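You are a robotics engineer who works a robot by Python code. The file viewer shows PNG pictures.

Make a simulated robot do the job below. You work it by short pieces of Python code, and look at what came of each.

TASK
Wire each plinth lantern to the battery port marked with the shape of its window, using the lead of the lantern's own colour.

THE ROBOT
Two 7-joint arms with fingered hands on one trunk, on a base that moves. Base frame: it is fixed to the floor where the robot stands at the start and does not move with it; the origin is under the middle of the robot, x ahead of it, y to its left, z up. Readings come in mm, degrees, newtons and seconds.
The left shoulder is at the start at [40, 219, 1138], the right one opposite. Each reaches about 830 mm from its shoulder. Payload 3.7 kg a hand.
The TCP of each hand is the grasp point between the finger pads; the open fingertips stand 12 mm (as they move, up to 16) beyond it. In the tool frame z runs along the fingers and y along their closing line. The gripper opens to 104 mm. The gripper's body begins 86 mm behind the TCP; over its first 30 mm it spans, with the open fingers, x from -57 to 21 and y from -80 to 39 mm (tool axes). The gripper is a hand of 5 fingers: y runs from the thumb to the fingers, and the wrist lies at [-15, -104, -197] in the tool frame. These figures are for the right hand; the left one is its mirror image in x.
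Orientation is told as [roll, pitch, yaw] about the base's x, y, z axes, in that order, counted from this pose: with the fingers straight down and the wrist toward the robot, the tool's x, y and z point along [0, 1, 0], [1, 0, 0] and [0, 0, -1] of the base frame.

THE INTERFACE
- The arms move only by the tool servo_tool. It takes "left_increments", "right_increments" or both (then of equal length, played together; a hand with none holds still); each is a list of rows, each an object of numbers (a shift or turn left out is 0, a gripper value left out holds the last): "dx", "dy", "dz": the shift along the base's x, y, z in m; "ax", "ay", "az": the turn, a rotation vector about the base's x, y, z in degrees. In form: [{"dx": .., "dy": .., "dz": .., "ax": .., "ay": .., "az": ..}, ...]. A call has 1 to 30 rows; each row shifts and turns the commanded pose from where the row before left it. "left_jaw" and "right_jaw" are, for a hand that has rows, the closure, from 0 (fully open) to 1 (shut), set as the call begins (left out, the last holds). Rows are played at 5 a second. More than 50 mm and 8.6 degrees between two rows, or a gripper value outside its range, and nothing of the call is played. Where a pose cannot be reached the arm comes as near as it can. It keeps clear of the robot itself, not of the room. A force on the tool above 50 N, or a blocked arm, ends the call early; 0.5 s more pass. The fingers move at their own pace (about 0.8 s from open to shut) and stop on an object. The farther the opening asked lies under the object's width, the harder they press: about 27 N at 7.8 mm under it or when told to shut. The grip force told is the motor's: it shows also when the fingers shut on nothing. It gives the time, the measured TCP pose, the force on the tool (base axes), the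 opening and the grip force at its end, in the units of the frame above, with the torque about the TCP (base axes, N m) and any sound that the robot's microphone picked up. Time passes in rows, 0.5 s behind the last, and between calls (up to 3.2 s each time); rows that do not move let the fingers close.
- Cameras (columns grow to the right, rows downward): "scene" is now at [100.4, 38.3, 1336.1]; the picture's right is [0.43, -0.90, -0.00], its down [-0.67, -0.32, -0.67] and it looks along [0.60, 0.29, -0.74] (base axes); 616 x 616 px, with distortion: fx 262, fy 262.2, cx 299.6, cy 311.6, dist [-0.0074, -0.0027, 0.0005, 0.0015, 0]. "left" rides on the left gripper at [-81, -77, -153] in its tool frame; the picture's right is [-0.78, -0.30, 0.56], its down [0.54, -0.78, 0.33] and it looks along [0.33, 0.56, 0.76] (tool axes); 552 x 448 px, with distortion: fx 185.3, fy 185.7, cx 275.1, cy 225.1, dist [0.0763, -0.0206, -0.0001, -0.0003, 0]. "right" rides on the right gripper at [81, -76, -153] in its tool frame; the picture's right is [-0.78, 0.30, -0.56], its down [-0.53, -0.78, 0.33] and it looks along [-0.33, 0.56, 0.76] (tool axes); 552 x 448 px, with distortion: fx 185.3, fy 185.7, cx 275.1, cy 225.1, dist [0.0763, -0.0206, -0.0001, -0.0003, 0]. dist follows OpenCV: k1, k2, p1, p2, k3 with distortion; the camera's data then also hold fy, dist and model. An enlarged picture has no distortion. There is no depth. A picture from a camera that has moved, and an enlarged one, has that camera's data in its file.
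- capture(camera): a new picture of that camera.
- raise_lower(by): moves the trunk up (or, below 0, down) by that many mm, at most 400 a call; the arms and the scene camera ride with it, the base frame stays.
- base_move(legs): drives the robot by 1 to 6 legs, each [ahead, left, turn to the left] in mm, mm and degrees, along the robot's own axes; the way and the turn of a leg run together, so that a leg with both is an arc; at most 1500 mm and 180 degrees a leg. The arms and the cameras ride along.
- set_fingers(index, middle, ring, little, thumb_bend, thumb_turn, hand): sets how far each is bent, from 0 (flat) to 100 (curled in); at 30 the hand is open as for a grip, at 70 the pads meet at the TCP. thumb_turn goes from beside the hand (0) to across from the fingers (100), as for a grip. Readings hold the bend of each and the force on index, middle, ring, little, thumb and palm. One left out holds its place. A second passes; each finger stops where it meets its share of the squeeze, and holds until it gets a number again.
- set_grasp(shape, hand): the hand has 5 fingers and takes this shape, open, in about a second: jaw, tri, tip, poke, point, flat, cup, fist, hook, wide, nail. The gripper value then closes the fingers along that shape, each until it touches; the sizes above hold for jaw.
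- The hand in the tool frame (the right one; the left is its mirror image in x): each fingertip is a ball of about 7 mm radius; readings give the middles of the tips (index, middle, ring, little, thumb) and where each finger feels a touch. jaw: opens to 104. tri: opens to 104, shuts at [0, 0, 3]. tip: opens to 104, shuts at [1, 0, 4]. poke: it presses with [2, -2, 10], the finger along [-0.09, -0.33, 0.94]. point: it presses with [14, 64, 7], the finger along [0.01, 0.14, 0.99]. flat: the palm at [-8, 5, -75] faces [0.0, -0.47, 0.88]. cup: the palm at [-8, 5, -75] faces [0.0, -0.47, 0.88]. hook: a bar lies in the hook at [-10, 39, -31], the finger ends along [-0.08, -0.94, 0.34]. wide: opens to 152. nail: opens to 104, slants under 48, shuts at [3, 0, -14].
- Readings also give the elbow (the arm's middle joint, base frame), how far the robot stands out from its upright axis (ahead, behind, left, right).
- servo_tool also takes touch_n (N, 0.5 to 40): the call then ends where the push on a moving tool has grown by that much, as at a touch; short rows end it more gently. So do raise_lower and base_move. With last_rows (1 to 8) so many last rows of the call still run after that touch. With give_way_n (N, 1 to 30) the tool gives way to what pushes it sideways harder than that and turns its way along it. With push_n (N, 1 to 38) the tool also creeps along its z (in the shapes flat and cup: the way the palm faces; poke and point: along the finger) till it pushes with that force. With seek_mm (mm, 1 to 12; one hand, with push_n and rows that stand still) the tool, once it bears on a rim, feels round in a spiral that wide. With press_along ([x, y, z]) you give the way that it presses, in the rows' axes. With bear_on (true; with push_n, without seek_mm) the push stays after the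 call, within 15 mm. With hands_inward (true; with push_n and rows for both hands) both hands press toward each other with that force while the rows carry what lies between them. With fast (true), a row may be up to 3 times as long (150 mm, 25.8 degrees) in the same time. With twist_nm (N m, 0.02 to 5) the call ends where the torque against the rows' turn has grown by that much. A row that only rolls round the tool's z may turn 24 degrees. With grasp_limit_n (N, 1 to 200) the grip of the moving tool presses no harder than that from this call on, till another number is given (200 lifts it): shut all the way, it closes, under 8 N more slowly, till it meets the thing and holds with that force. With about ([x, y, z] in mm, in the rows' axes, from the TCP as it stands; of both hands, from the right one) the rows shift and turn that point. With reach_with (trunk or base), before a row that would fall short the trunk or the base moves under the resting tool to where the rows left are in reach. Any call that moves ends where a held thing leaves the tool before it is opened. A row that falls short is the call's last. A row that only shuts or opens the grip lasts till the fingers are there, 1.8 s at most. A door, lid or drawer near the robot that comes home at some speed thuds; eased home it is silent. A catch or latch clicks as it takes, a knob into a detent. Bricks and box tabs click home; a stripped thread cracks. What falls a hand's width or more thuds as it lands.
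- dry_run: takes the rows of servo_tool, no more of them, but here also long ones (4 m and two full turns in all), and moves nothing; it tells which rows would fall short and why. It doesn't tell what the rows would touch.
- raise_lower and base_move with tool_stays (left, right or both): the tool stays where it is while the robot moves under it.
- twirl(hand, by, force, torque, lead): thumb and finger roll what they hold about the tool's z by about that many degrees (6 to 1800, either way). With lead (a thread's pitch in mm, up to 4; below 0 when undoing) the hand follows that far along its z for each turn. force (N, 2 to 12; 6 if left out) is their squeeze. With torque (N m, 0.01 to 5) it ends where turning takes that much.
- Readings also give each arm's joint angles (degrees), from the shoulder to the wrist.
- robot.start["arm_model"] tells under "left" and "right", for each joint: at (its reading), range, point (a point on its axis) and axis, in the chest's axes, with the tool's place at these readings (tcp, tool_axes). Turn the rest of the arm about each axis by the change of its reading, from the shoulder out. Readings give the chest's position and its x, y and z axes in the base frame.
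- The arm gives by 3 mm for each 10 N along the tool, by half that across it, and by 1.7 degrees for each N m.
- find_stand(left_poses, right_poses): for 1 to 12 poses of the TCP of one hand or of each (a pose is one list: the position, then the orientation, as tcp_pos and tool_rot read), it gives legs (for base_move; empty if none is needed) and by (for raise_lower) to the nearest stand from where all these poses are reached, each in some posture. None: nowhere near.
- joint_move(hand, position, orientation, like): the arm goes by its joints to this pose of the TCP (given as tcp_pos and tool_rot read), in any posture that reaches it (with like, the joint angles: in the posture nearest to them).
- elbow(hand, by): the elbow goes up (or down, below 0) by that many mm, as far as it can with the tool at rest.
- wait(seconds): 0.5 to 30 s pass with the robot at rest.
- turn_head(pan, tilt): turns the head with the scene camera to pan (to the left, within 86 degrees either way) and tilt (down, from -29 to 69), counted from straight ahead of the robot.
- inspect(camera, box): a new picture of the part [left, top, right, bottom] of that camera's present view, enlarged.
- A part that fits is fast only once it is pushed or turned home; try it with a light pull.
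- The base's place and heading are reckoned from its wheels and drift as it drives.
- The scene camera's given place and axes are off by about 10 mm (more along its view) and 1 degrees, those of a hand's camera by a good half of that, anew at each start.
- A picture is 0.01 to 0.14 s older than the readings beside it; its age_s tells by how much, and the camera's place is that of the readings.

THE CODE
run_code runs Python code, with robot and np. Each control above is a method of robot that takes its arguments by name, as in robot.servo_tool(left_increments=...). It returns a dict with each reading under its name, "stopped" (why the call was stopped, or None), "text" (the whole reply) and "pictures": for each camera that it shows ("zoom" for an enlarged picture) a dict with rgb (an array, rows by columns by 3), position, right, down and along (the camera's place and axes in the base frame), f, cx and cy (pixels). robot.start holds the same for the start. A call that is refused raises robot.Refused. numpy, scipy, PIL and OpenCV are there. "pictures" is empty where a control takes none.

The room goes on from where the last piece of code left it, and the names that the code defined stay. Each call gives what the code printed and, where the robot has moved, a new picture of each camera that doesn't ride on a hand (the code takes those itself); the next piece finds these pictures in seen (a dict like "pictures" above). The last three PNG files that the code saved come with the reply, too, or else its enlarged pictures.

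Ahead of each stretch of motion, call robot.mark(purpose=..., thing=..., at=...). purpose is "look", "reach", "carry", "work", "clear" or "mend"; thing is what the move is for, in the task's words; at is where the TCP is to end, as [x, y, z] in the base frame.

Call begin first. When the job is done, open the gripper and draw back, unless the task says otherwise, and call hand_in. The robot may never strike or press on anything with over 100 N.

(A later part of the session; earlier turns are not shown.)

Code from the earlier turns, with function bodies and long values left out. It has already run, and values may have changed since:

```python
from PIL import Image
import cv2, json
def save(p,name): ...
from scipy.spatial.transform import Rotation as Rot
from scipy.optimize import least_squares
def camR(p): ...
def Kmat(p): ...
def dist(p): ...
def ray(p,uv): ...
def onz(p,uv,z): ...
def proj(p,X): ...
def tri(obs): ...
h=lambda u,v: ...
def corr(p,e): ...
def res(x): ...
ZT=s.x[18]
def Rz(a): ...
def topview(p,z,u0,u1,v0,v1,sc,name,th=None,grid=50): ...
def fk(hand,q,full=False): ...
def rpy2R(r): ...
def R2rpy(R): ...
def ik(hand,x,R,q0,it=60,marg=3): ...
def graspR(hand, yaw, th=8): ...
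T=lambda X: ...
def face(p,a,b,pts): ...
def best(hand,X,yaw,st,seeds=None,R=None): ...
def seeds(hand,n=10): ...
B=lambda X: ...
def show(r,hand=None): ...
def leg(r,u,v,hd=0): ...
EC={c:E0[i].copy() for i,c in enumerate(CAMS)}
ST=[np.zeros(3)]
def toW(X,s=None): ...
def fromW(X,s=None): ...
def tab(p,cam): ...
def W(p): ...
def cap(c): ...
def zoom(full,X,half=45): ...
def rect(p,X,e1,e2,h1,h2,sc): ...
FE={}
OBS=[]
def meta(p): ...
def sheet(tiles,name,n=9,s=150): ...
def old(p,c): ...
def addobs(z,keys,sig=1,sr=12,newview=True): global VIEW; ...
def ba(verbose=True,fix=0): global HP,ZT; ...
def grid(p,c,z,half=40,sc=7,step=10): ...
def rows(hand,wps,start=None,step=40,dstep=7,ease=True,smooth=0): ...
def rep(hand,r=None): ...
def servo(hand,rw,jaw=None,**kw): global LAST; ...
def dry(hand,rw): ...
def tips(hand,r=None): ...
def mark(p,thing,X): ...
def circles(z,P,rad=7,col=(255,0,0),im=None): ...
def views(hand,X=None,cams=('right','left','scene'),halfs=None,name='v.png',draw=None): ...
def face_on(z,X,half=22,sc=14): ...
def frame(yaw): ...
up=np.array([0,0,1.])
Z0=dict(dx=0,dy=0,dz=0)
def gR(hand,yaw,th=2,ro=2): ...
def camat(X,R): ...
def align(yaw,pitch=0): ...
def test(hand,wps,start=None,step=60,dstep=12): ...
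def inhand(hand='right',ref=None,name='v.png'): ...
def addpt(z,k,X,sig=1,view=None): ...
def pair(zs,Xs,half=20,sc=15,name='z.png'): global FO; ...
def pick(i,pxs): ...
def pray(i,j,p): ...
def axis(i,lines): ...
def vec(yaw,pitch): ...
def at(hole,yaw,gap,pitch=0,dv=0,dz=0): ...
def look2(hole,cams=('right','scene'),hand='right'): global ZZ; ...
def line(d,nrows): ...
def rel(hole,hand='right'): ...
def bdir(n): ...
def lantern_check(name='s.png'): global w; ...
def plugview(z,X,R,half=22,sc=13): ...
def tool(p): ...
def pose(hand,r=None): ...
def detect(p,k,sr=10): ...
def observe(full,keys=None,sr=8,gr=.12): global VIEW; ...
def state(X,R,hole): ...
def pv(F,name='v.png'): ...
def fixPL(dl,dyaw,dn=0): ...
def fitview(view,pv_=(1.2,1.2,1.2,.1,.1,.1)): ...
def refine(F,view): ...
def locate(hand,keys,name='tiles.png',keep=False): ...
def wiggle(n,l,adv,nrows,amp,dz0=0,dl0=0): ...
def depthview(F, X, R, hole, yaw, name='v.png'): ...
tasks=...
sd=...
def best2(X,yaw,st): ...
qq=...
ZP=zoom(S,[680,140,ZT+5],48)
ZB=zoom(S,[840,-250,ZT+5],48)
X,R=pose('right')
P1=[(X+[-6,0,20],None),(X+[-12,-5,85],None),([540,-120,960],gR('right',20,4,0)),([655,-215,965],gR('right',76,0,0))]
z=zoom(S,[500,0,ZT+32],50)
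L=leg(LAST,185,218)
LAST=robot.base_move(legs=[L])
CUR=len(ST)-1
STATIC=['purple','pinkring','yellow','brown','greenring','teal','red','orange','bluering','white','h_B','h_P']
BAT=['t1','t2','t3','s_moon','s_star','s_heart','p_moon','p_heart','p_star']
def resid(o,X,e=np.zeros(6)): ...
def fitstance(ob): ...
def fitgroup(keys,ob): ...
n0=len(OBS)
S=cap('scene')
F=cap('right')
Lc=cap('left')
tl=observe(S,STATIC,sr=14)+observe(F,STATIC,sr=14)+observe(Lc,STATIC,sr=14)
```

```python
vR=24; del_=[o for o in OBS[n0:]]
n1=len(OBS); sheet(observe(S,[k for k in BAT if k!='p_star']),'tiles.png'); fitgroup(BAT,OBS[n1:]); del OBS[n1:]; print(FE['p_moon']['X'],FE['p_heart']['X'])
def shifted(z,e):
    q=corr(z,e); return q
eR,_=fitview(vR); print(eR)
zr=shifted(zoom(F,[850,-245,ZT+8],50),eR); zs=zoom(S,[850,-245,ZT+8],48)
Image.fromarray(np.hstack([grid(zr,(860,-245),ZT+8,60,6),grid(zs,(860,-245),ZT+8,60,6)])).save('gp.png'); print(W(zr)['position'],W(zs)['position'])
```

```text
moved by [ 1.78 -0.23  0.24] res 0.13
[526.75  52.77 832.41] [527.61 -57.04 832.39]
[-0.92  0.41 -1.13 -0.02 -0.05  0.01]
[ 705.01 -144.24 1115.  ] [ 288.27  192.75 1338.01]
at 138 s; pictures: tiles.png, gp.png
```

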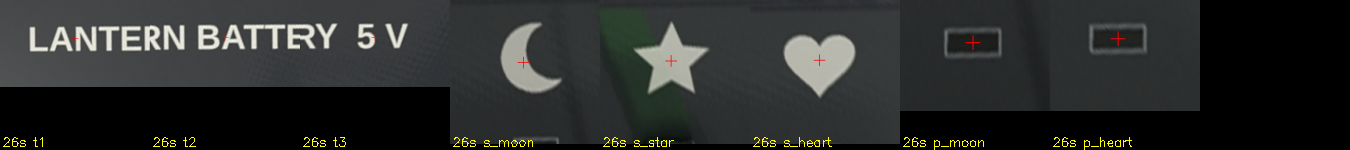

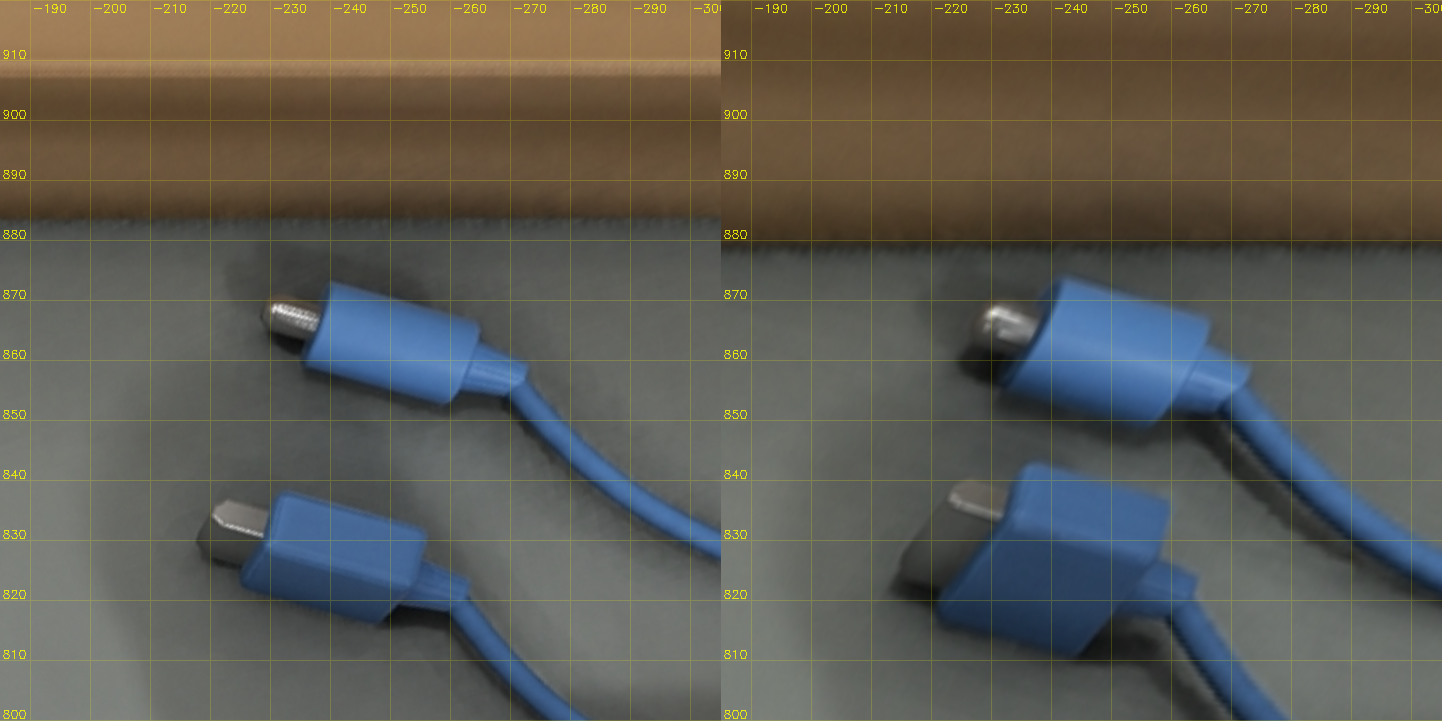

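```python
c=np.array([827,-240,0.]); n,l=frame(75.5); Rg=gR('right',75.5,0,0); g=c-n*(3+2)
test('right',[(g+up*(ZT+60)+[-8,0,0],Rg),(g+up*(ZT+18),Rg),(g+up*(ZT-3.5),Rg)],step=30)
r=servo('right',rows('right',[(g+up*(ZT+70)+[-12,0,0],Rg),(g+up*(ZT+16),Rg)],step=25,smooth=1)); print(r['right_fingertips'])
X,R,F=locate('right',['pinkring','yellow']); print(X, (np.array(r['right_fingertips'])@R.T+X)[[0,4]])
zr=zoom(F,[835,-243,ZT+10],55); Image.fromarray(np.hstack([grid(zr,(840,-245),ZT+8,50,6),cv2.resize(circles(zr,tips('right')[[0,4]]),(601,601))])).save('gp.png'); print(tool(F)[0])
```

```text
6 every row is in reach
t 140.2 stop None | right X [ 825.47 -245.08  818.04] yaw 75.6 lean 0.1 roll -0.1 F [-0.51 -0.25 -1.2 ] open 19.9 grip 0.0
   q [89.0, 49.0, -117.3, 54.7, -92.1, 32.7, -150.6] elbow [ 450. -228. 1125.] ff [0.0, 0.0, 0.0, 0.1, 0.0, 0.0]
    ["right joints allow a turn about the tool's z of: [70.0, 0.0]"]
[[2.1, 17.5, -14.7], [-9.2, -4.3, -47.8], [-25.0, -6.8, -55.3], [-36.5, -8.4, -61.5], [2.3, -18.5, -14.7]]
   correction at TCP [-2.    1.37 -0.03] res 0.11 1
[ 823.46 -243.71  818.01] [[ 840.97 -246.08  832.65]
 [ 806.15 -236.93  832.77]]
[ 825.47 -245.08  818.04]
at 140 s; pictures: scene, tiles.png, gp.png
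```

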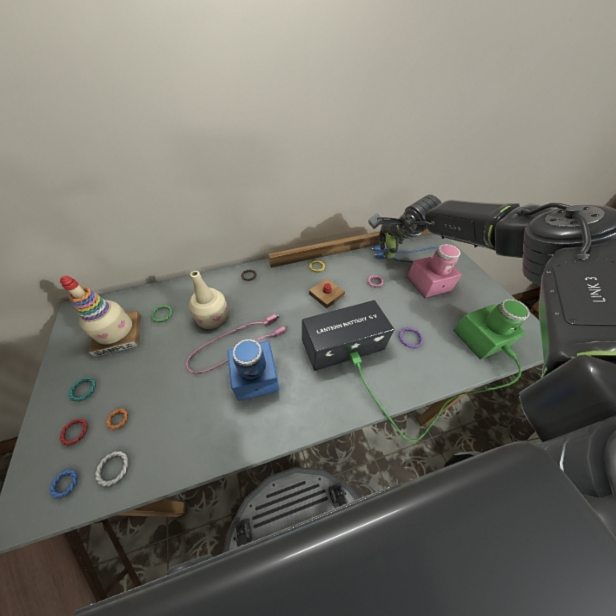

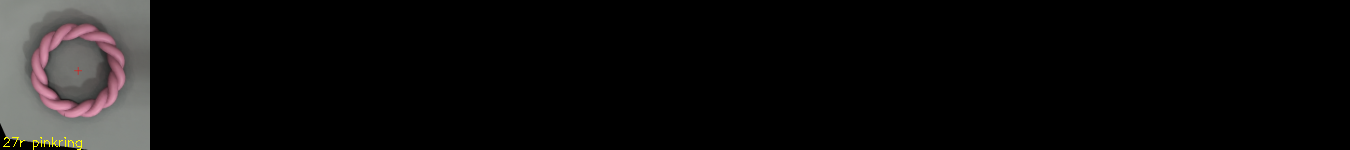

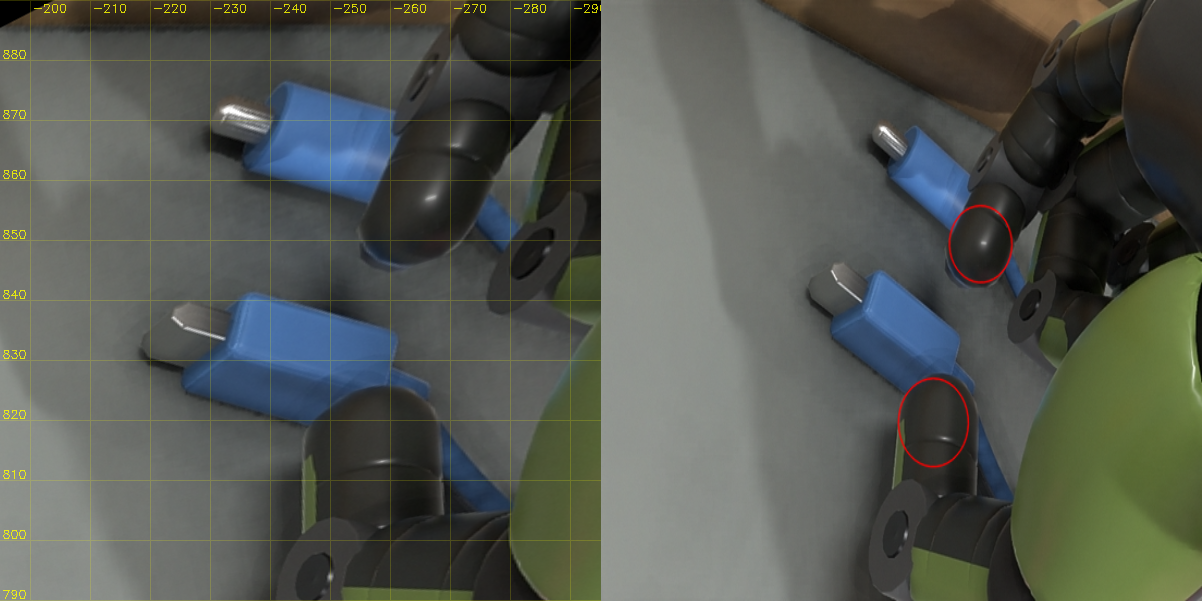

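```python
r=servo('right',line([3.9,-0.4,-6],2)+line([0,0,-15.5],5),touch_n=3)
if not r['stopped']:
    r=servo('right',[Z0]*5,jaw=1.0,grasp_limit_n=7); print(r['right_fingertips'])
F=cap('right'); zr=zoom(F,[835,-243,ZT+10],55); Image.fromarray(np.hstack([grid(zr,(840,-245),ZT+8,50,6),cv2.resize(circles(zr,tips('right')[[0,4]]),(601,601))])).save('gp.png')
```

```text
t 142.3 stop stopped in row 7 (right hand): the force on the tool changed by as much as was asked; the commanded pose now lies on the row's line, as far along as the tool got | right X [ 828.48 -242.94  800.91] yaw 75.7 lean 0.1 roll 0.1 F [-0.03 -0.09  1.6 ] open 19.7 grip 0.1
   q [86.3, 47.3, -116.5, 51.4, -90.9, 31.0, -152.0] elbow [ 455. -222. 1115.] ff [2.6, 0.0, 0.1, 0.0, 0.0, 0.1]
    ["right joints allow a turn about the tool's z of: [70.0, 0.0]", "stopped in row 7 (right hand): the force on the tool changed by as much as was asked; the commanded pose now lies on the row's line, as far along as the tool got", 'right_touch: [[-1.3, 36.1, -17.3], -, -, -, -]']
at 142 s; pictures: scene, gp.png
```

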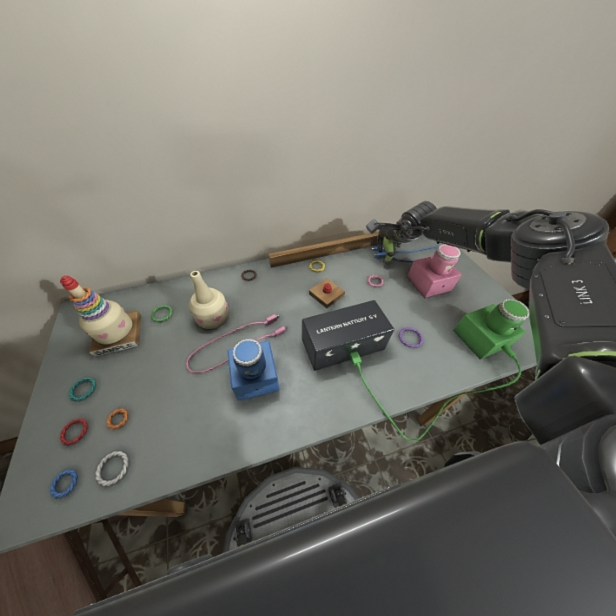

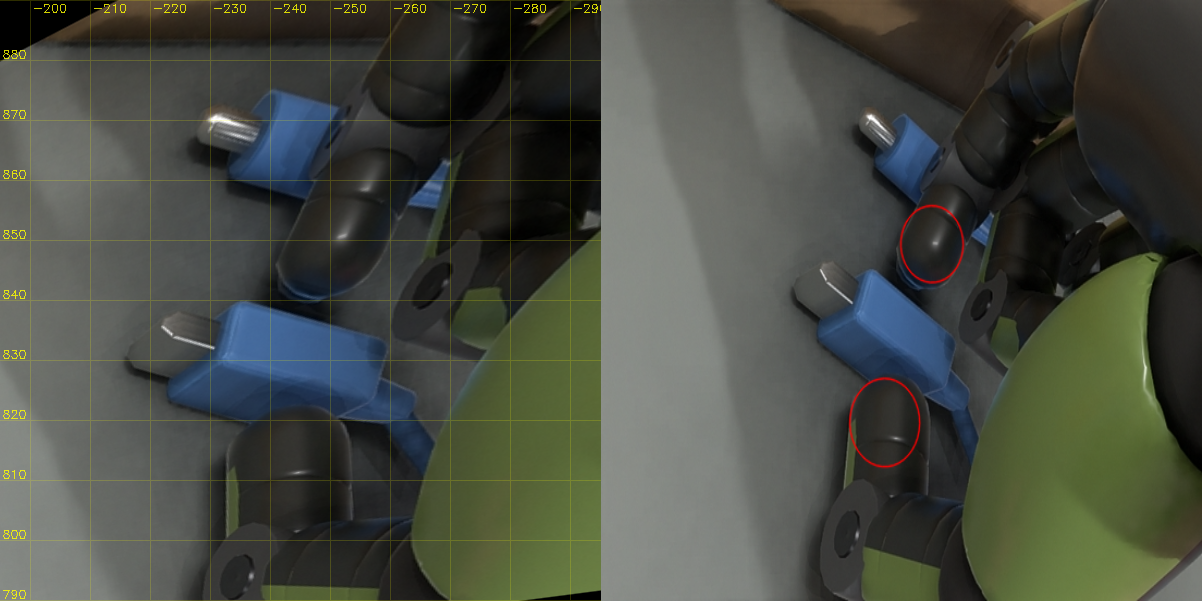

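```python
r=servo('right',line(l*1.5,1)+[Z0]+line([0,0,-4.2],3),jaw=0.875)
r=servo('right',[Z0]*4,jaw=1.0,grasp_limit_n=7); print(r['right_fingertips'])
F=cap('right'); zr=zoom(F,[835,-243,ZT+10],55); Image.fromarray(np.hstack([grid(zr,(840,-245),ZT+8,50,6),cv2.resize(circles(zr,tips('right')[[0,4]]),(601,601))])).save('gp.png')
```

```text
t 143.7 stop None | right X [ 826.36 -244.45  797.13] yaw 75.7 lean 0.1 roll -0.1 F [ 0.47 -0.48  1.6 ] open 9.8 grip 1.8
   q [85.9, 47.3, -116.5, 51.5, -91.1, 30.7, -151.8] elbow [ 456. -224. 1115.] ff [1.5, 0.1, 0.1, 0.0, 1.3, 0.0]
    ["right joints allow a turn about the tool's z of: [70.0, 0.0]", 'right_touch: [[3.3, 4.7, -13.6], -, -, -, [2.7, -6.5, -15.9]]']
t 144.6 stop None | right X [ 826.33 -244.5   796.75] yaw 75.7 lean 0.1 roll -0.1 F [0.22 0.03 0.7 ] open 8.8 grip 7.1
   q [85.9, 47.3, -116.5, 51.5, -91.1, 30.7, -151.7] elbow [ 456. -224. 1115.] ff [5.1, 0.0, 0.1, 0.0, 4.8, 0.0]
    ["right joints allow a turn about the tool's z of: [70.0, 0.0]", 'left_mean force: [-0.05, 0.06, 0.17]', 'right_mean force: [0.46, 0.01, 1.04]', 'right_touch: [[2.5, 4.3, -11.9], -, -, -, [1.8, -5.9, -14.4]]']
[[3.8, 11.2, -14.1], [-8.7, -3.1, -58.5], [-25.1, -4.7, -65.4], [-37.1, -5.9, -68.3], [2.7, -11.7, -15.9]]
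at 145 s; pictures: scene, gp.png
```

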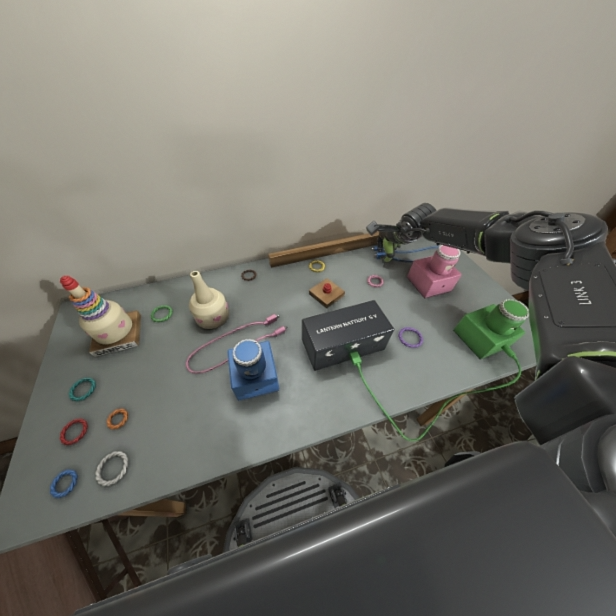

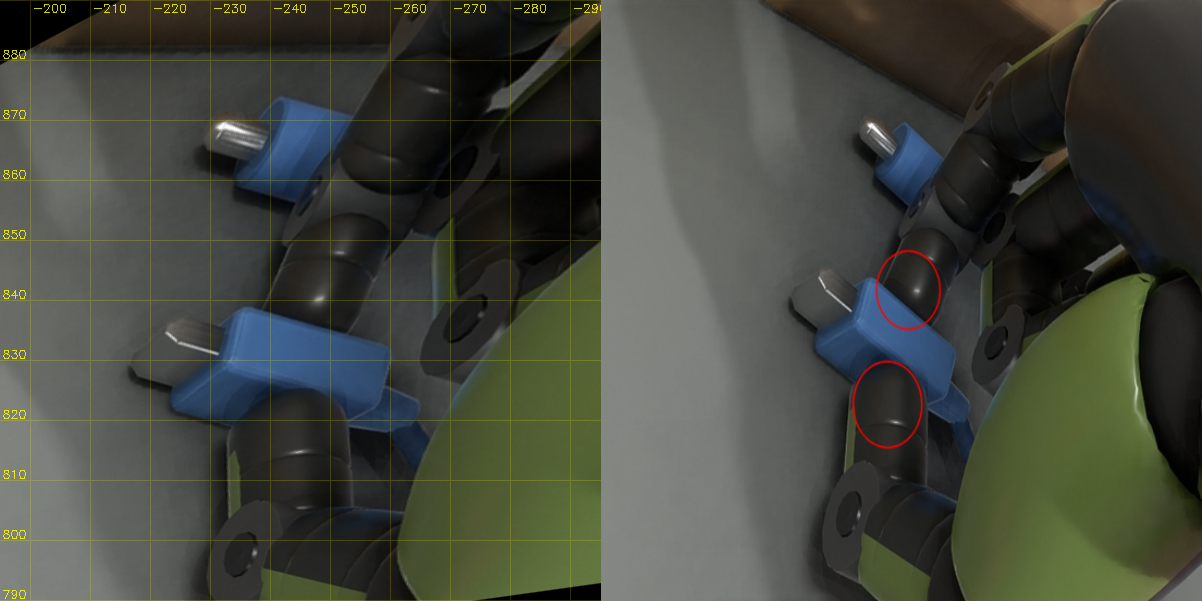

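```python
X,R=pose('right'); R1=gR('right',76,0,8); R2=gR('right',78,0,15)
P1=[(X+[0,0,24],None),([805,-242,980],R1),([765,-238,1110],R2),([690,-235,1190],R2)]
test('right',P1+[([560,-232,1240],R1),([440,-232,1260],gR('right',78,0,0)),([440,-235,1100],None)])
mark('carry','blue lead, flat plug',[455,60,797])
rw=rows('right',P1[:1],step=8,ease=False)+rows('right',P1[1:],start=(P1[0][0],R),step=28,smooth=1)
r=servo('right',rw,jaw=1.0,grasp_limit_n=9)
S=cap('scene'); F=cap('right'); z=zoom(S,[800,-270,ZT+60],90); Image.fromarray(np.hstack([z['rgb'],cv2.resize(F['rgb'],(759,616))])).save('s.png')
```

```text
15 right hand would fall short: row 12, 13, 14, 15 (row 12: joint 1, 6 at its end (1 is at the shoulder); short by 34.0 mm and 2.0 degrees; another posture of the arm reaches the last pose; with reach_with the robot looks for a place from which the rows are in reach)
t 149.5 stop None | right X [ 691.54 -233.73 1187.04] yaw 77.6 lean -0.1 roll 15.0 F [-0.6   0.41 -0.2 ] open 8.0 grip 9.4
   q [136.9, 74.8, -105.3, 96.1, -103.0, 74.6, -147.7] elbow [ 303. -300. 1210.] ff [7.6, 0.0, 0.1, 0.0, 7.7, 0.0]
    ["right joints allow a turn about the tool's z of: [130.0, -10.0]", 'right_touch: [[2.2, 5.2, -11.1], -, -, -, [1.8, -6.2, -13.3]]']
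at 150 s; pictures: scene, s.png
```

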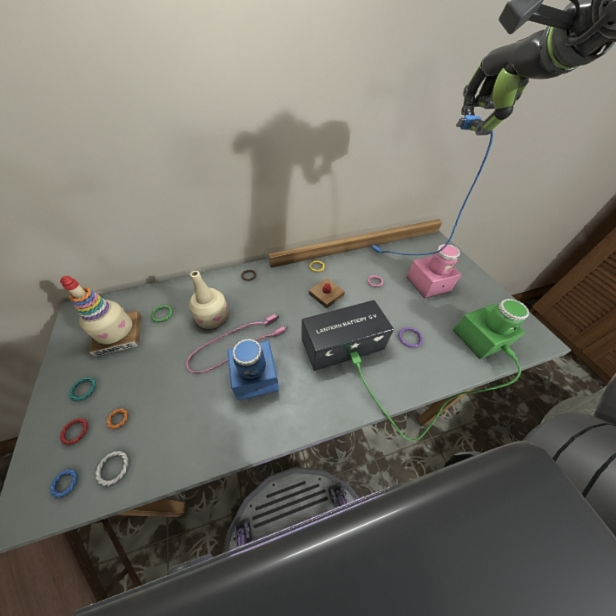

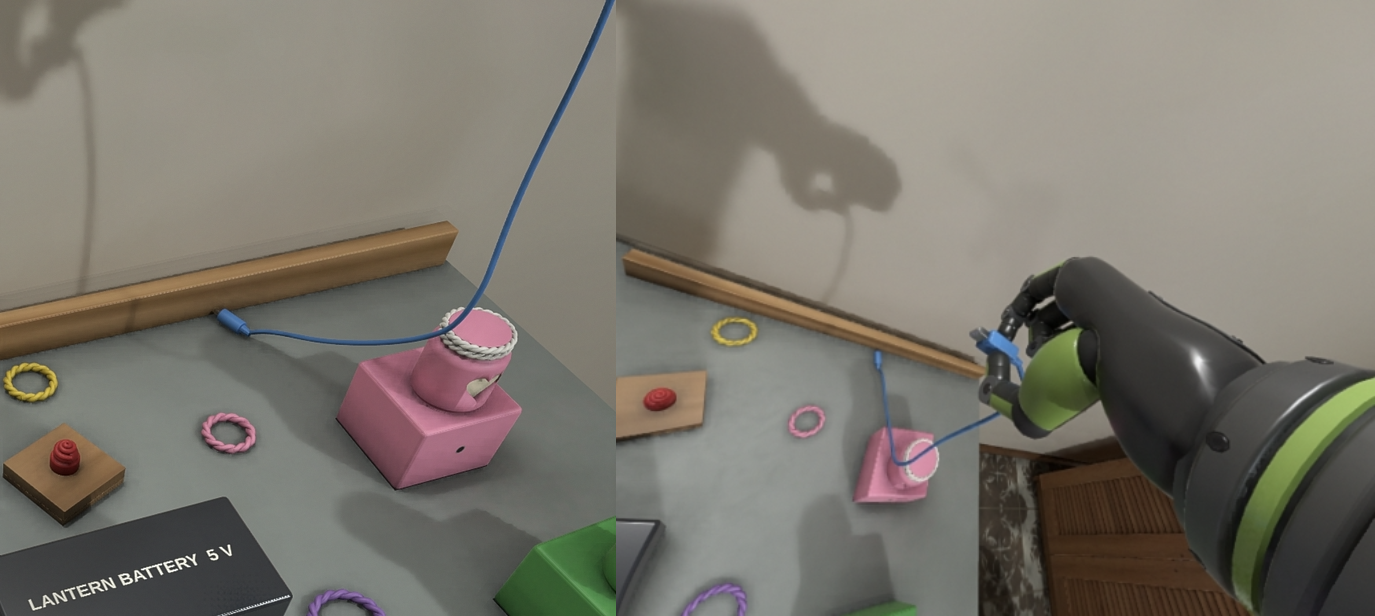

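```python
def cordpts(p,hue,smin=90):
    hsv=cv2.cvtColor(np.ascontiguousarray(p['rgb']),cv2.COLOR_RGB2HSV); m=(np.abs((hsv[...,0].astype(int)-hue+90)%180-90)<10)&(hsv[...,1]>smin)&(hsv[...,2]>50); return m
sx=616/F['rgb'].shape[0]; sx=759/552
for a_,b_ in [((455,325),(900,463)),((236,322),(878,362))]:
    print(tri([(W(z),a_),(W(F),((b_[0]-616)/sx,b_[1]/sx))]))
X,R=pose('right')
def sim(wps,dz=0,du=0,dv=0,step=60):
    # dry run as if trunk/base had moved by (du,dv,dz) with the arm riding along
    X,R=pose('right'); test('right',[(np.array(x,float)-[du,dv,dz],Rr) for x,Rr in wps],step=step)
Ry0=lambda yaw,th=0,ro=0: gR('right',yaw,th,ro)
sim([([600,-195,1275],Ry0(78,0,10)),([460,-200,1250],Ry0(78,0,0)),([440,-215,1090],Ry0(78,0,0)),([445,-150,980],Ry0(40,-20)),([450,-40,880],Ry0(5,-10)),([455,70,830],Ry0(0,0)),([455,70,797],None)],dz=90)
sim([([600,-195,1275],Ry0(78,0,10)),([460,-200,1250],Ry0(78,0,0)),([440,-215,1090],Ry0(78,0,0)),([445,-150,980],Ry0(40,-20)),([450,-40,880],Ry0(5,-10)),([455,70,830],Ry0(0,0)),([455,70,797],None)],dz=90,du=-100)
```

```text
(array([ 664.2 , -276.81,  943.82]), [0.2, 0.2])
(array([ 858.15, -245.92,  809.87]), [1.6, 1.6])
16 right hand would fall short: row 8, 9, 10, 11, 12, 13, 14, 15, 16 (row 8: joint 4 at its end (1 is at the shoulder); short by 31.0 mm and 10.0 degrees; another posture of the arm reaches the last pose; with reach_with the robot looks for a place from which the rows are in reach)
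15 every row is in reach
at 150 s; pictures: scene
```

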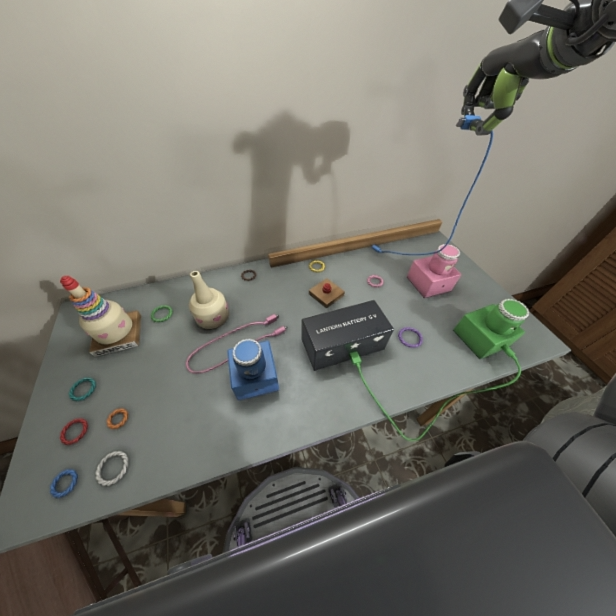

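```python
r=servo('right',rows('right',[([665,-198,1195],Ry0(78,0,10))],step=14))
LAST=robot.raise_lower(by=90); rep('right')
def peek(X,half=90,name='s.png'):
    global S,F,zS
    S=cap('scene'); F=cap('right'); zS=zoom(S,X,half); Image.fromarray(np.hstack([zS['rgb'],cv2.resize(F['rgb'],(759,616))])).save(name)
def both(a_,b_): return tri([(W(zS),a_),(W(F),((b_[0]-616)*552/759,b_[1]*552/759))])
peek([740,-240,ZT+60])
```

```text
t 151.6 stop None | right X [ 663.89 -198.88 1197.3 ] yaw 78.1 lean 0.2 roll 10.1 F [ 0.06  0.19 -0.4 ] open 8.1 grip 9.2
   q [141.2, 72.6, -106.1, 99.3, -98.5, 82.3, -143.8] elbow [ 304. -295. 1220.] ff [7.2, 0.0, 0.0, 0.1, 7.2, 0.0]
    ["right joints allow a turn about the tool's z of: [120.0, -20.0]", 'right_touch: [[2.3, 4.3, -10.7], -, -, -, [2.5, -6.0, -12.8]]']
t 153.7 stop None | right X [ 664.96 -198.67 1286.18] yaw 78.0 lean 0.3 roll 10.1 F [-0.03 -0.41  0.2 ] open 8.1 grip 8.7
   q [141.0, 72.6, -105.8, 99.3, -98.5, 82.5, -143.9] elbow [ 304. -299. 1314.] ff [7.2, 0.1, 0.0, 0.0, 7.1, 0.0]
    ['right_touch: [[3.3, 4.6, -11.3], -, -, -, [1.9, -5.9, -12.5]]']
at 155 s; pictures: scene, s.png
```

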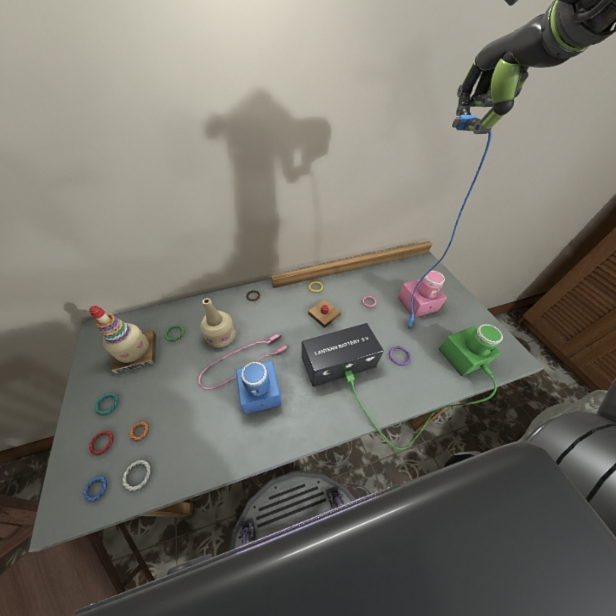

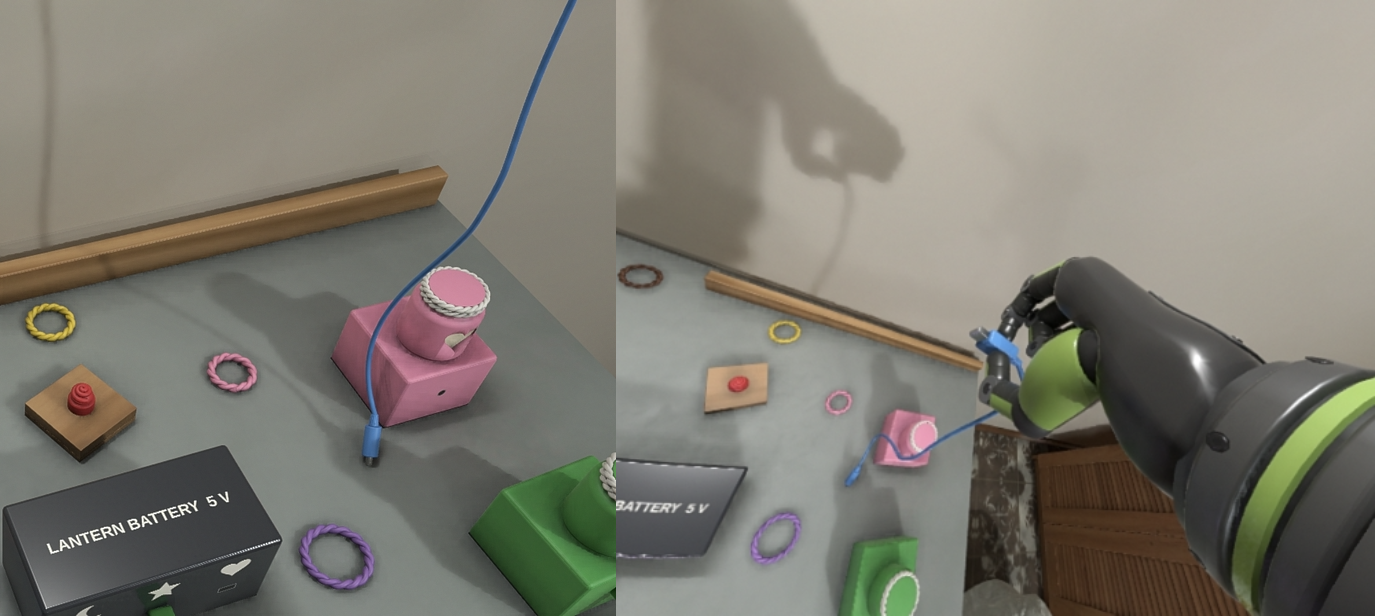

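```python
for a_,b_ in [((369,464),(848,485)),((376,418),(861,464)),((472,232),(903,458)),((395,300),(880,436))]: print(both(a_,b_))
n0=len(OBS); sheet(observe(S,STATIC),'tiles.png'); print([(o['k'],np.linalg.norm(resid(o,FE[o['k']]['X'])).round(1)) for o in OBS[n0:]])
```

```text
(array([ 606.15, -237.96,  803.63]), [1.5, 1.5])
(array([ 632.46, -244.6 ,  834.55]), [3.0, 3.0])
(array([ 624.69, -238.5 , 1042.21]), [0.9, 0.9])
(array([ 657.88, -231.2 ,  953.42]), [4.3, 4.3])
[('purple', np.float64(0.1)), ('pinkring', np.float64(0.1)), ('yellow', np.float64(0.4)), ('brown', np.float64(0.3)), ('greenring', np.float64(0.4)), ('teal', np.float64(0.4)), ('red', np.float64(0.3)), ('orange', np.float64(0.1)), ('bluering', np.float64(0.4)), ('white', np.float64(0.5)), ('h_B', np.float64(0.1)), ('h_P', np.float64(0.2))]
at 156 s; pictures: tiles.png
```

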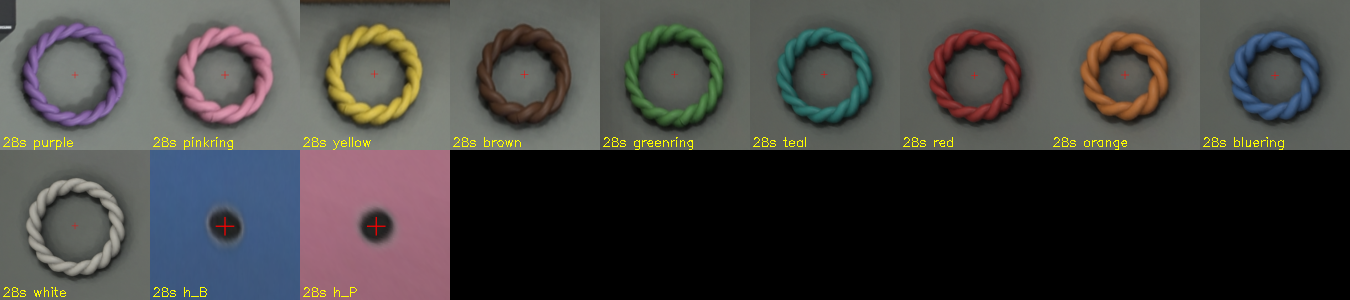

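```python
LAST=robot.base_move(legs=[[-100,0,0]]); rep('right')
ST.append(ST[CUR].copy()); CUR=len(ST)-1
n0=len(OBS); S=cap('scene'); Lc=cap('left'); tl=observe(S,STATIC,sr=12)+observe(Lc,STATIC[:10],sr=12); sheet(tl,'tiles.png'); fitstance(OBS[n0:])
peek([600,-240,ZT+60])
test('right',[([400,-195,1290],Ry0(78,0,0)),([420,-130,1260],Ry0(40,0,0)),([440,-20,1180],Ry0(5,-10,0)),([445,100,1030],Ry0(0,-10)),([450,200,890],Ry0(10,0)),([455,260,797],Ry0(50,0))])
```

```text
t 158.2 stop None | right X [ 563.19 -198.85 1288.3 ] yaw 77.9 lean 0.1 roll 10.1 F [ 0.6   0.22 -0.5 ] open 8.1 grip 8.3
   q [141.1, 72.6, -105.8, 99.3, -98.5, 82.5, -143.9] elbow [ 199. -299. 1314.] ff [7.2, 0.0, 0.0, 0.0, 7.4, 0.1]
    ['right_touch: [[3.1, 5.2, -11.0], -, -, -, [3.0, -6.4, -13.3]]']
stance [0.2  0.89 0.21] [('s', 'purple', 0.6), ('s', 'pinkring', 0.8), ('s', 'yellow', 0.4), ('s', 'brown', 0.4), ('s', 'greenring', 0.4), ('s', 'teal', 0.6), ('s', 'red', 0.6), ('s', 'orange', 0.7), ('s', 'bluering', 0.7), ('s', 'white', 0.9), ('s', 'h_B', 0.6), ('s', 'h_P', 0.8), ('l', 'yellow', 2.5), ('l', 'brown', 2.6), ('l', 'greenring', 2.5), ('l', 'teal', 2.4), ('l', 'red', 2.1), ('l', 'orange', 2.0), ('l', 'bluering', 1.9), ('l', 'white', 1.3)]
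19 every row is in reach
at 159 s; pictures: scene, tiles.png, s.png
```

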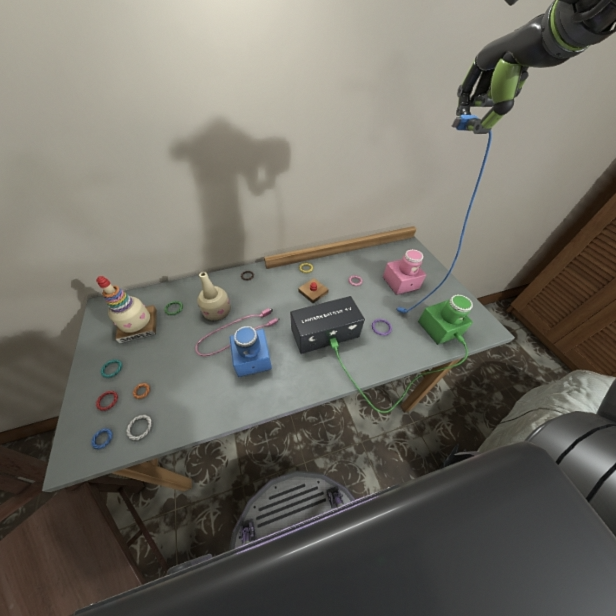

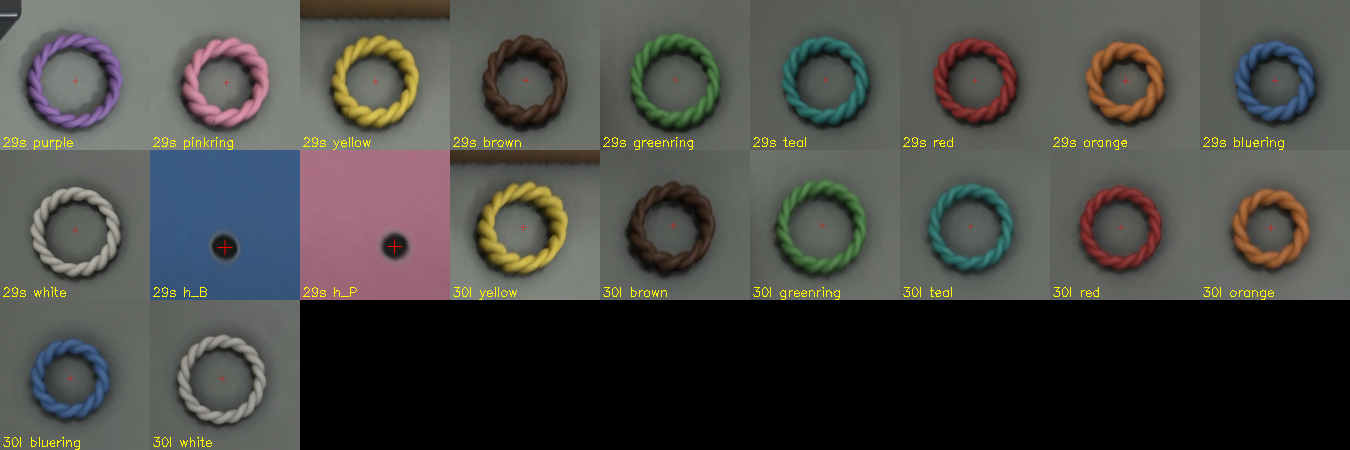

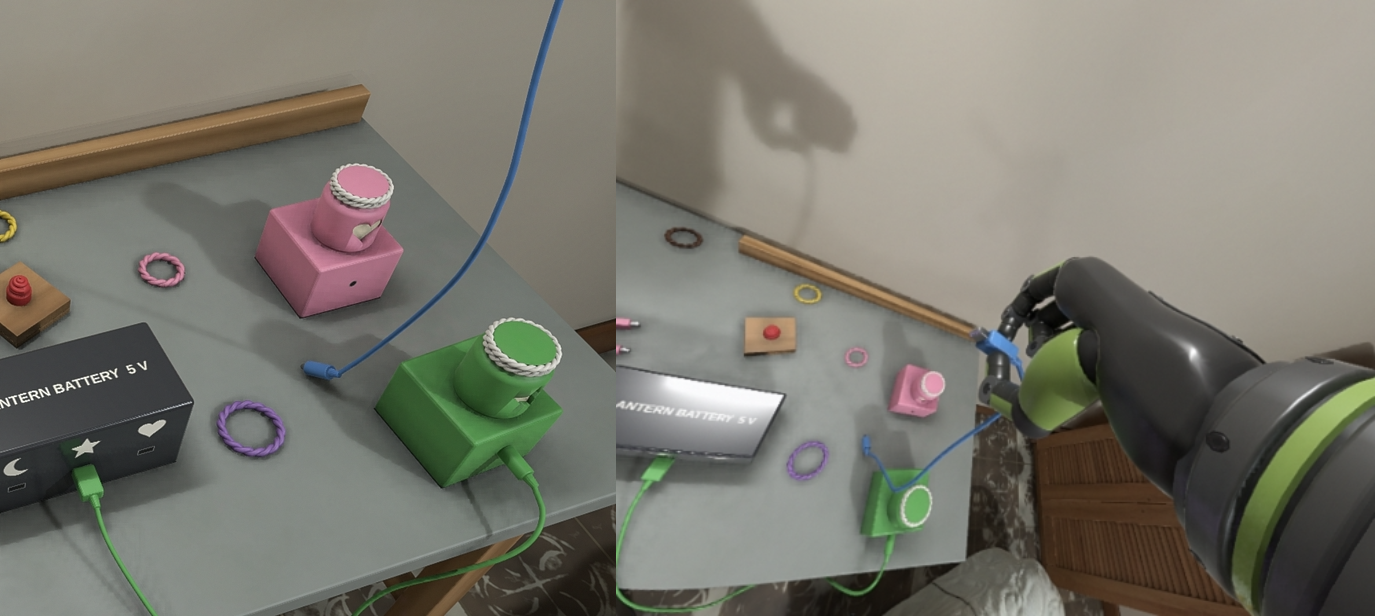

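```python
r=servo('right',rows('right',[([415,-188,1292],Ry0(76,0,2))],step=16))
peek([480,-230,ZT+60])
```

```text
t 161.5 stop None | right X [ 413.44 -186.24 1292.82] yaw 76.0 lean 0.2 roll 2.0 F [-0.69  0.45  0.3 ] open 8.1 grip 8.9
   q [150.2, 83.8, -94.6, 115.8, -87.9, 109.1, -138.2] elbow [ 152. -314. 1275.] ff [7.2, 0.0, 0.0, 0.1, 7.2, 0.1]
    ["right joints allow a turn about the tool's z of: [20.0, -30.0]", 'right_touch: [[3.0, 5.0, -11.2], -, -, -, [2.5, -6.1, -12.9]]']
at 162 s; pictures: scene, s.png
```

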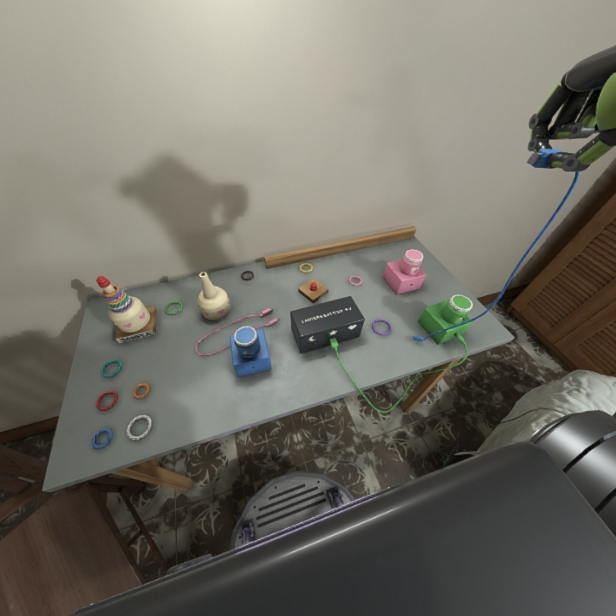

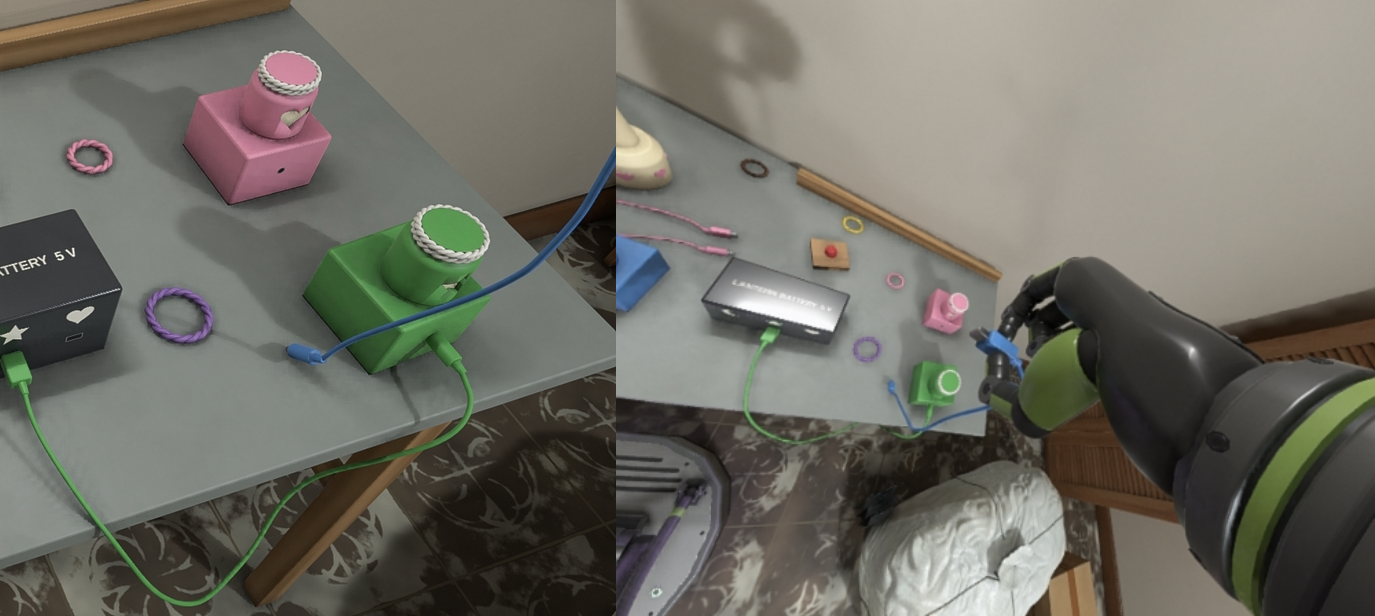

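```python
P1=[([432,-100,1278],Ry0(42,0,0)),([448,-10,1235],Ry0(8,0,0)),([452,90,1150],Ry0(0,0)),([452,190,1015],Ry0(0,0))]
P2=[([450,255,890],Ry0(30,0)),([446,295,822],Ry0(70,0)),([446,297,797],None)]
test('right',P1+P2)
r=servo('right',rows('right',P1,step=24,dstep=6,smooth=1))
peek([450,-60,ZT+30],130)
```

```text
17 every row is in reach
t 167.1 stop None | right X [ 452.78  188.84 1015.27] yaw 0.4 lean -0.1 roll -0.0 F [ 0.09 -0.35 -1.1 ] open 7.6 grip 8.8
   q [114.8, -2.7, -117.3, 99.5, -67.0, 97.1, -0.6] elbow [ 417.   32. 1352.] ff [7.4, 0.0, 0.0, 0.0, 7.4, 0.0]
    ["right joints allow a turn about the tool's z of: [190.0, -150.0]", 'right_touch: [[2.4, 4.6, -11.4], -, -, -, [1.9, -6.3, -13.4]]']
at 167 s; pictures: scene, s.png
```

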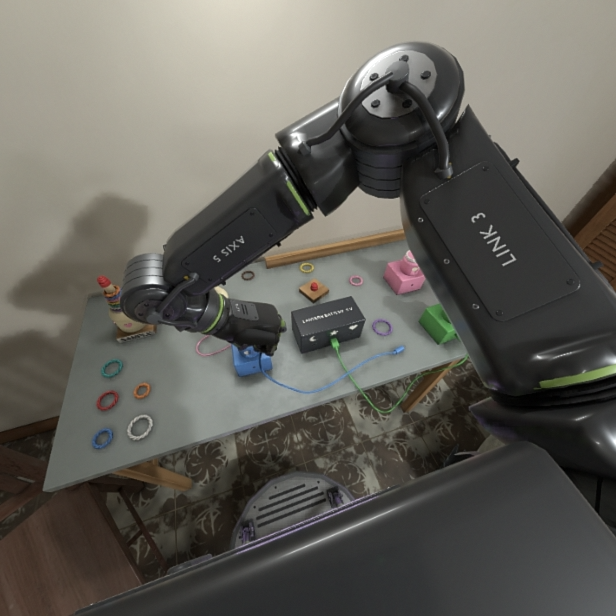

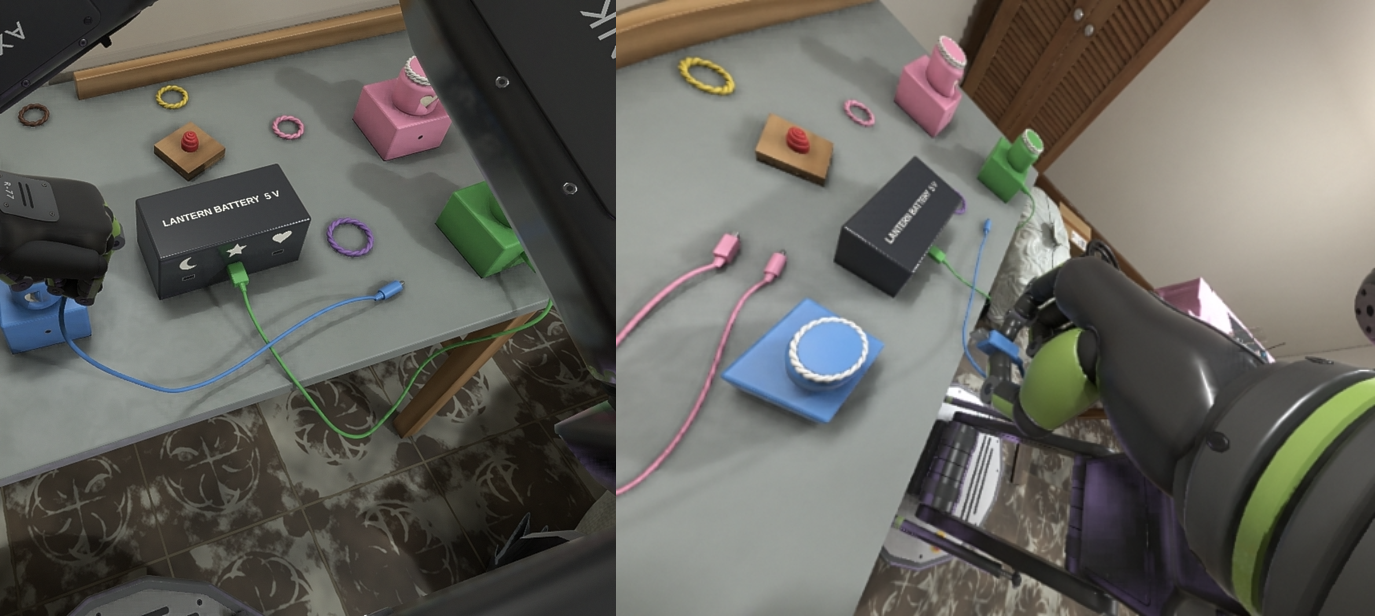

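```python
P2=[([450,255,895],Ry0(30,0)),([448,292,825],Ry0(72,0)),([448,295,806],Ry0(76,0))]
r=servo('right',rows('right',P2,step=22,dstep=7,smooth=1))
peek([450,60,ZT+10],140)
X,R=pose('right'); zr=zoom(F,X+[0,0,10],55); Image.fromarray(np.hstack([grid(zr,(X[0],X[1]),ZT+16,40,7),cv2.resize(zr['rgb'],(561,561))])).save('gp.png')
```

```text
t 171.2 stop None | right X [447.86 293.51 804.98] yaw 75.9 lean -0.2 roll 0.0 F [0.38 0.19 0.  ] open 7.6 grip 8.9
   q [65.2, -2.1, -111.0, 97.2, -149.1, 96.0, -55.9] elbow [ 409.   28. 1090.] ff [7.1, 0.1, 0.0, 0.0, 7.2, 0.0]
    ["right joints allow a turn about the tool's z of: [100.0, -110.0]", 'right_touch: [[1.7, 5.0, -12.6], -, -, -, [1.8, -5.5, -12.6]]']
at 171 s; pictures: scene, s.png, gp.png
```

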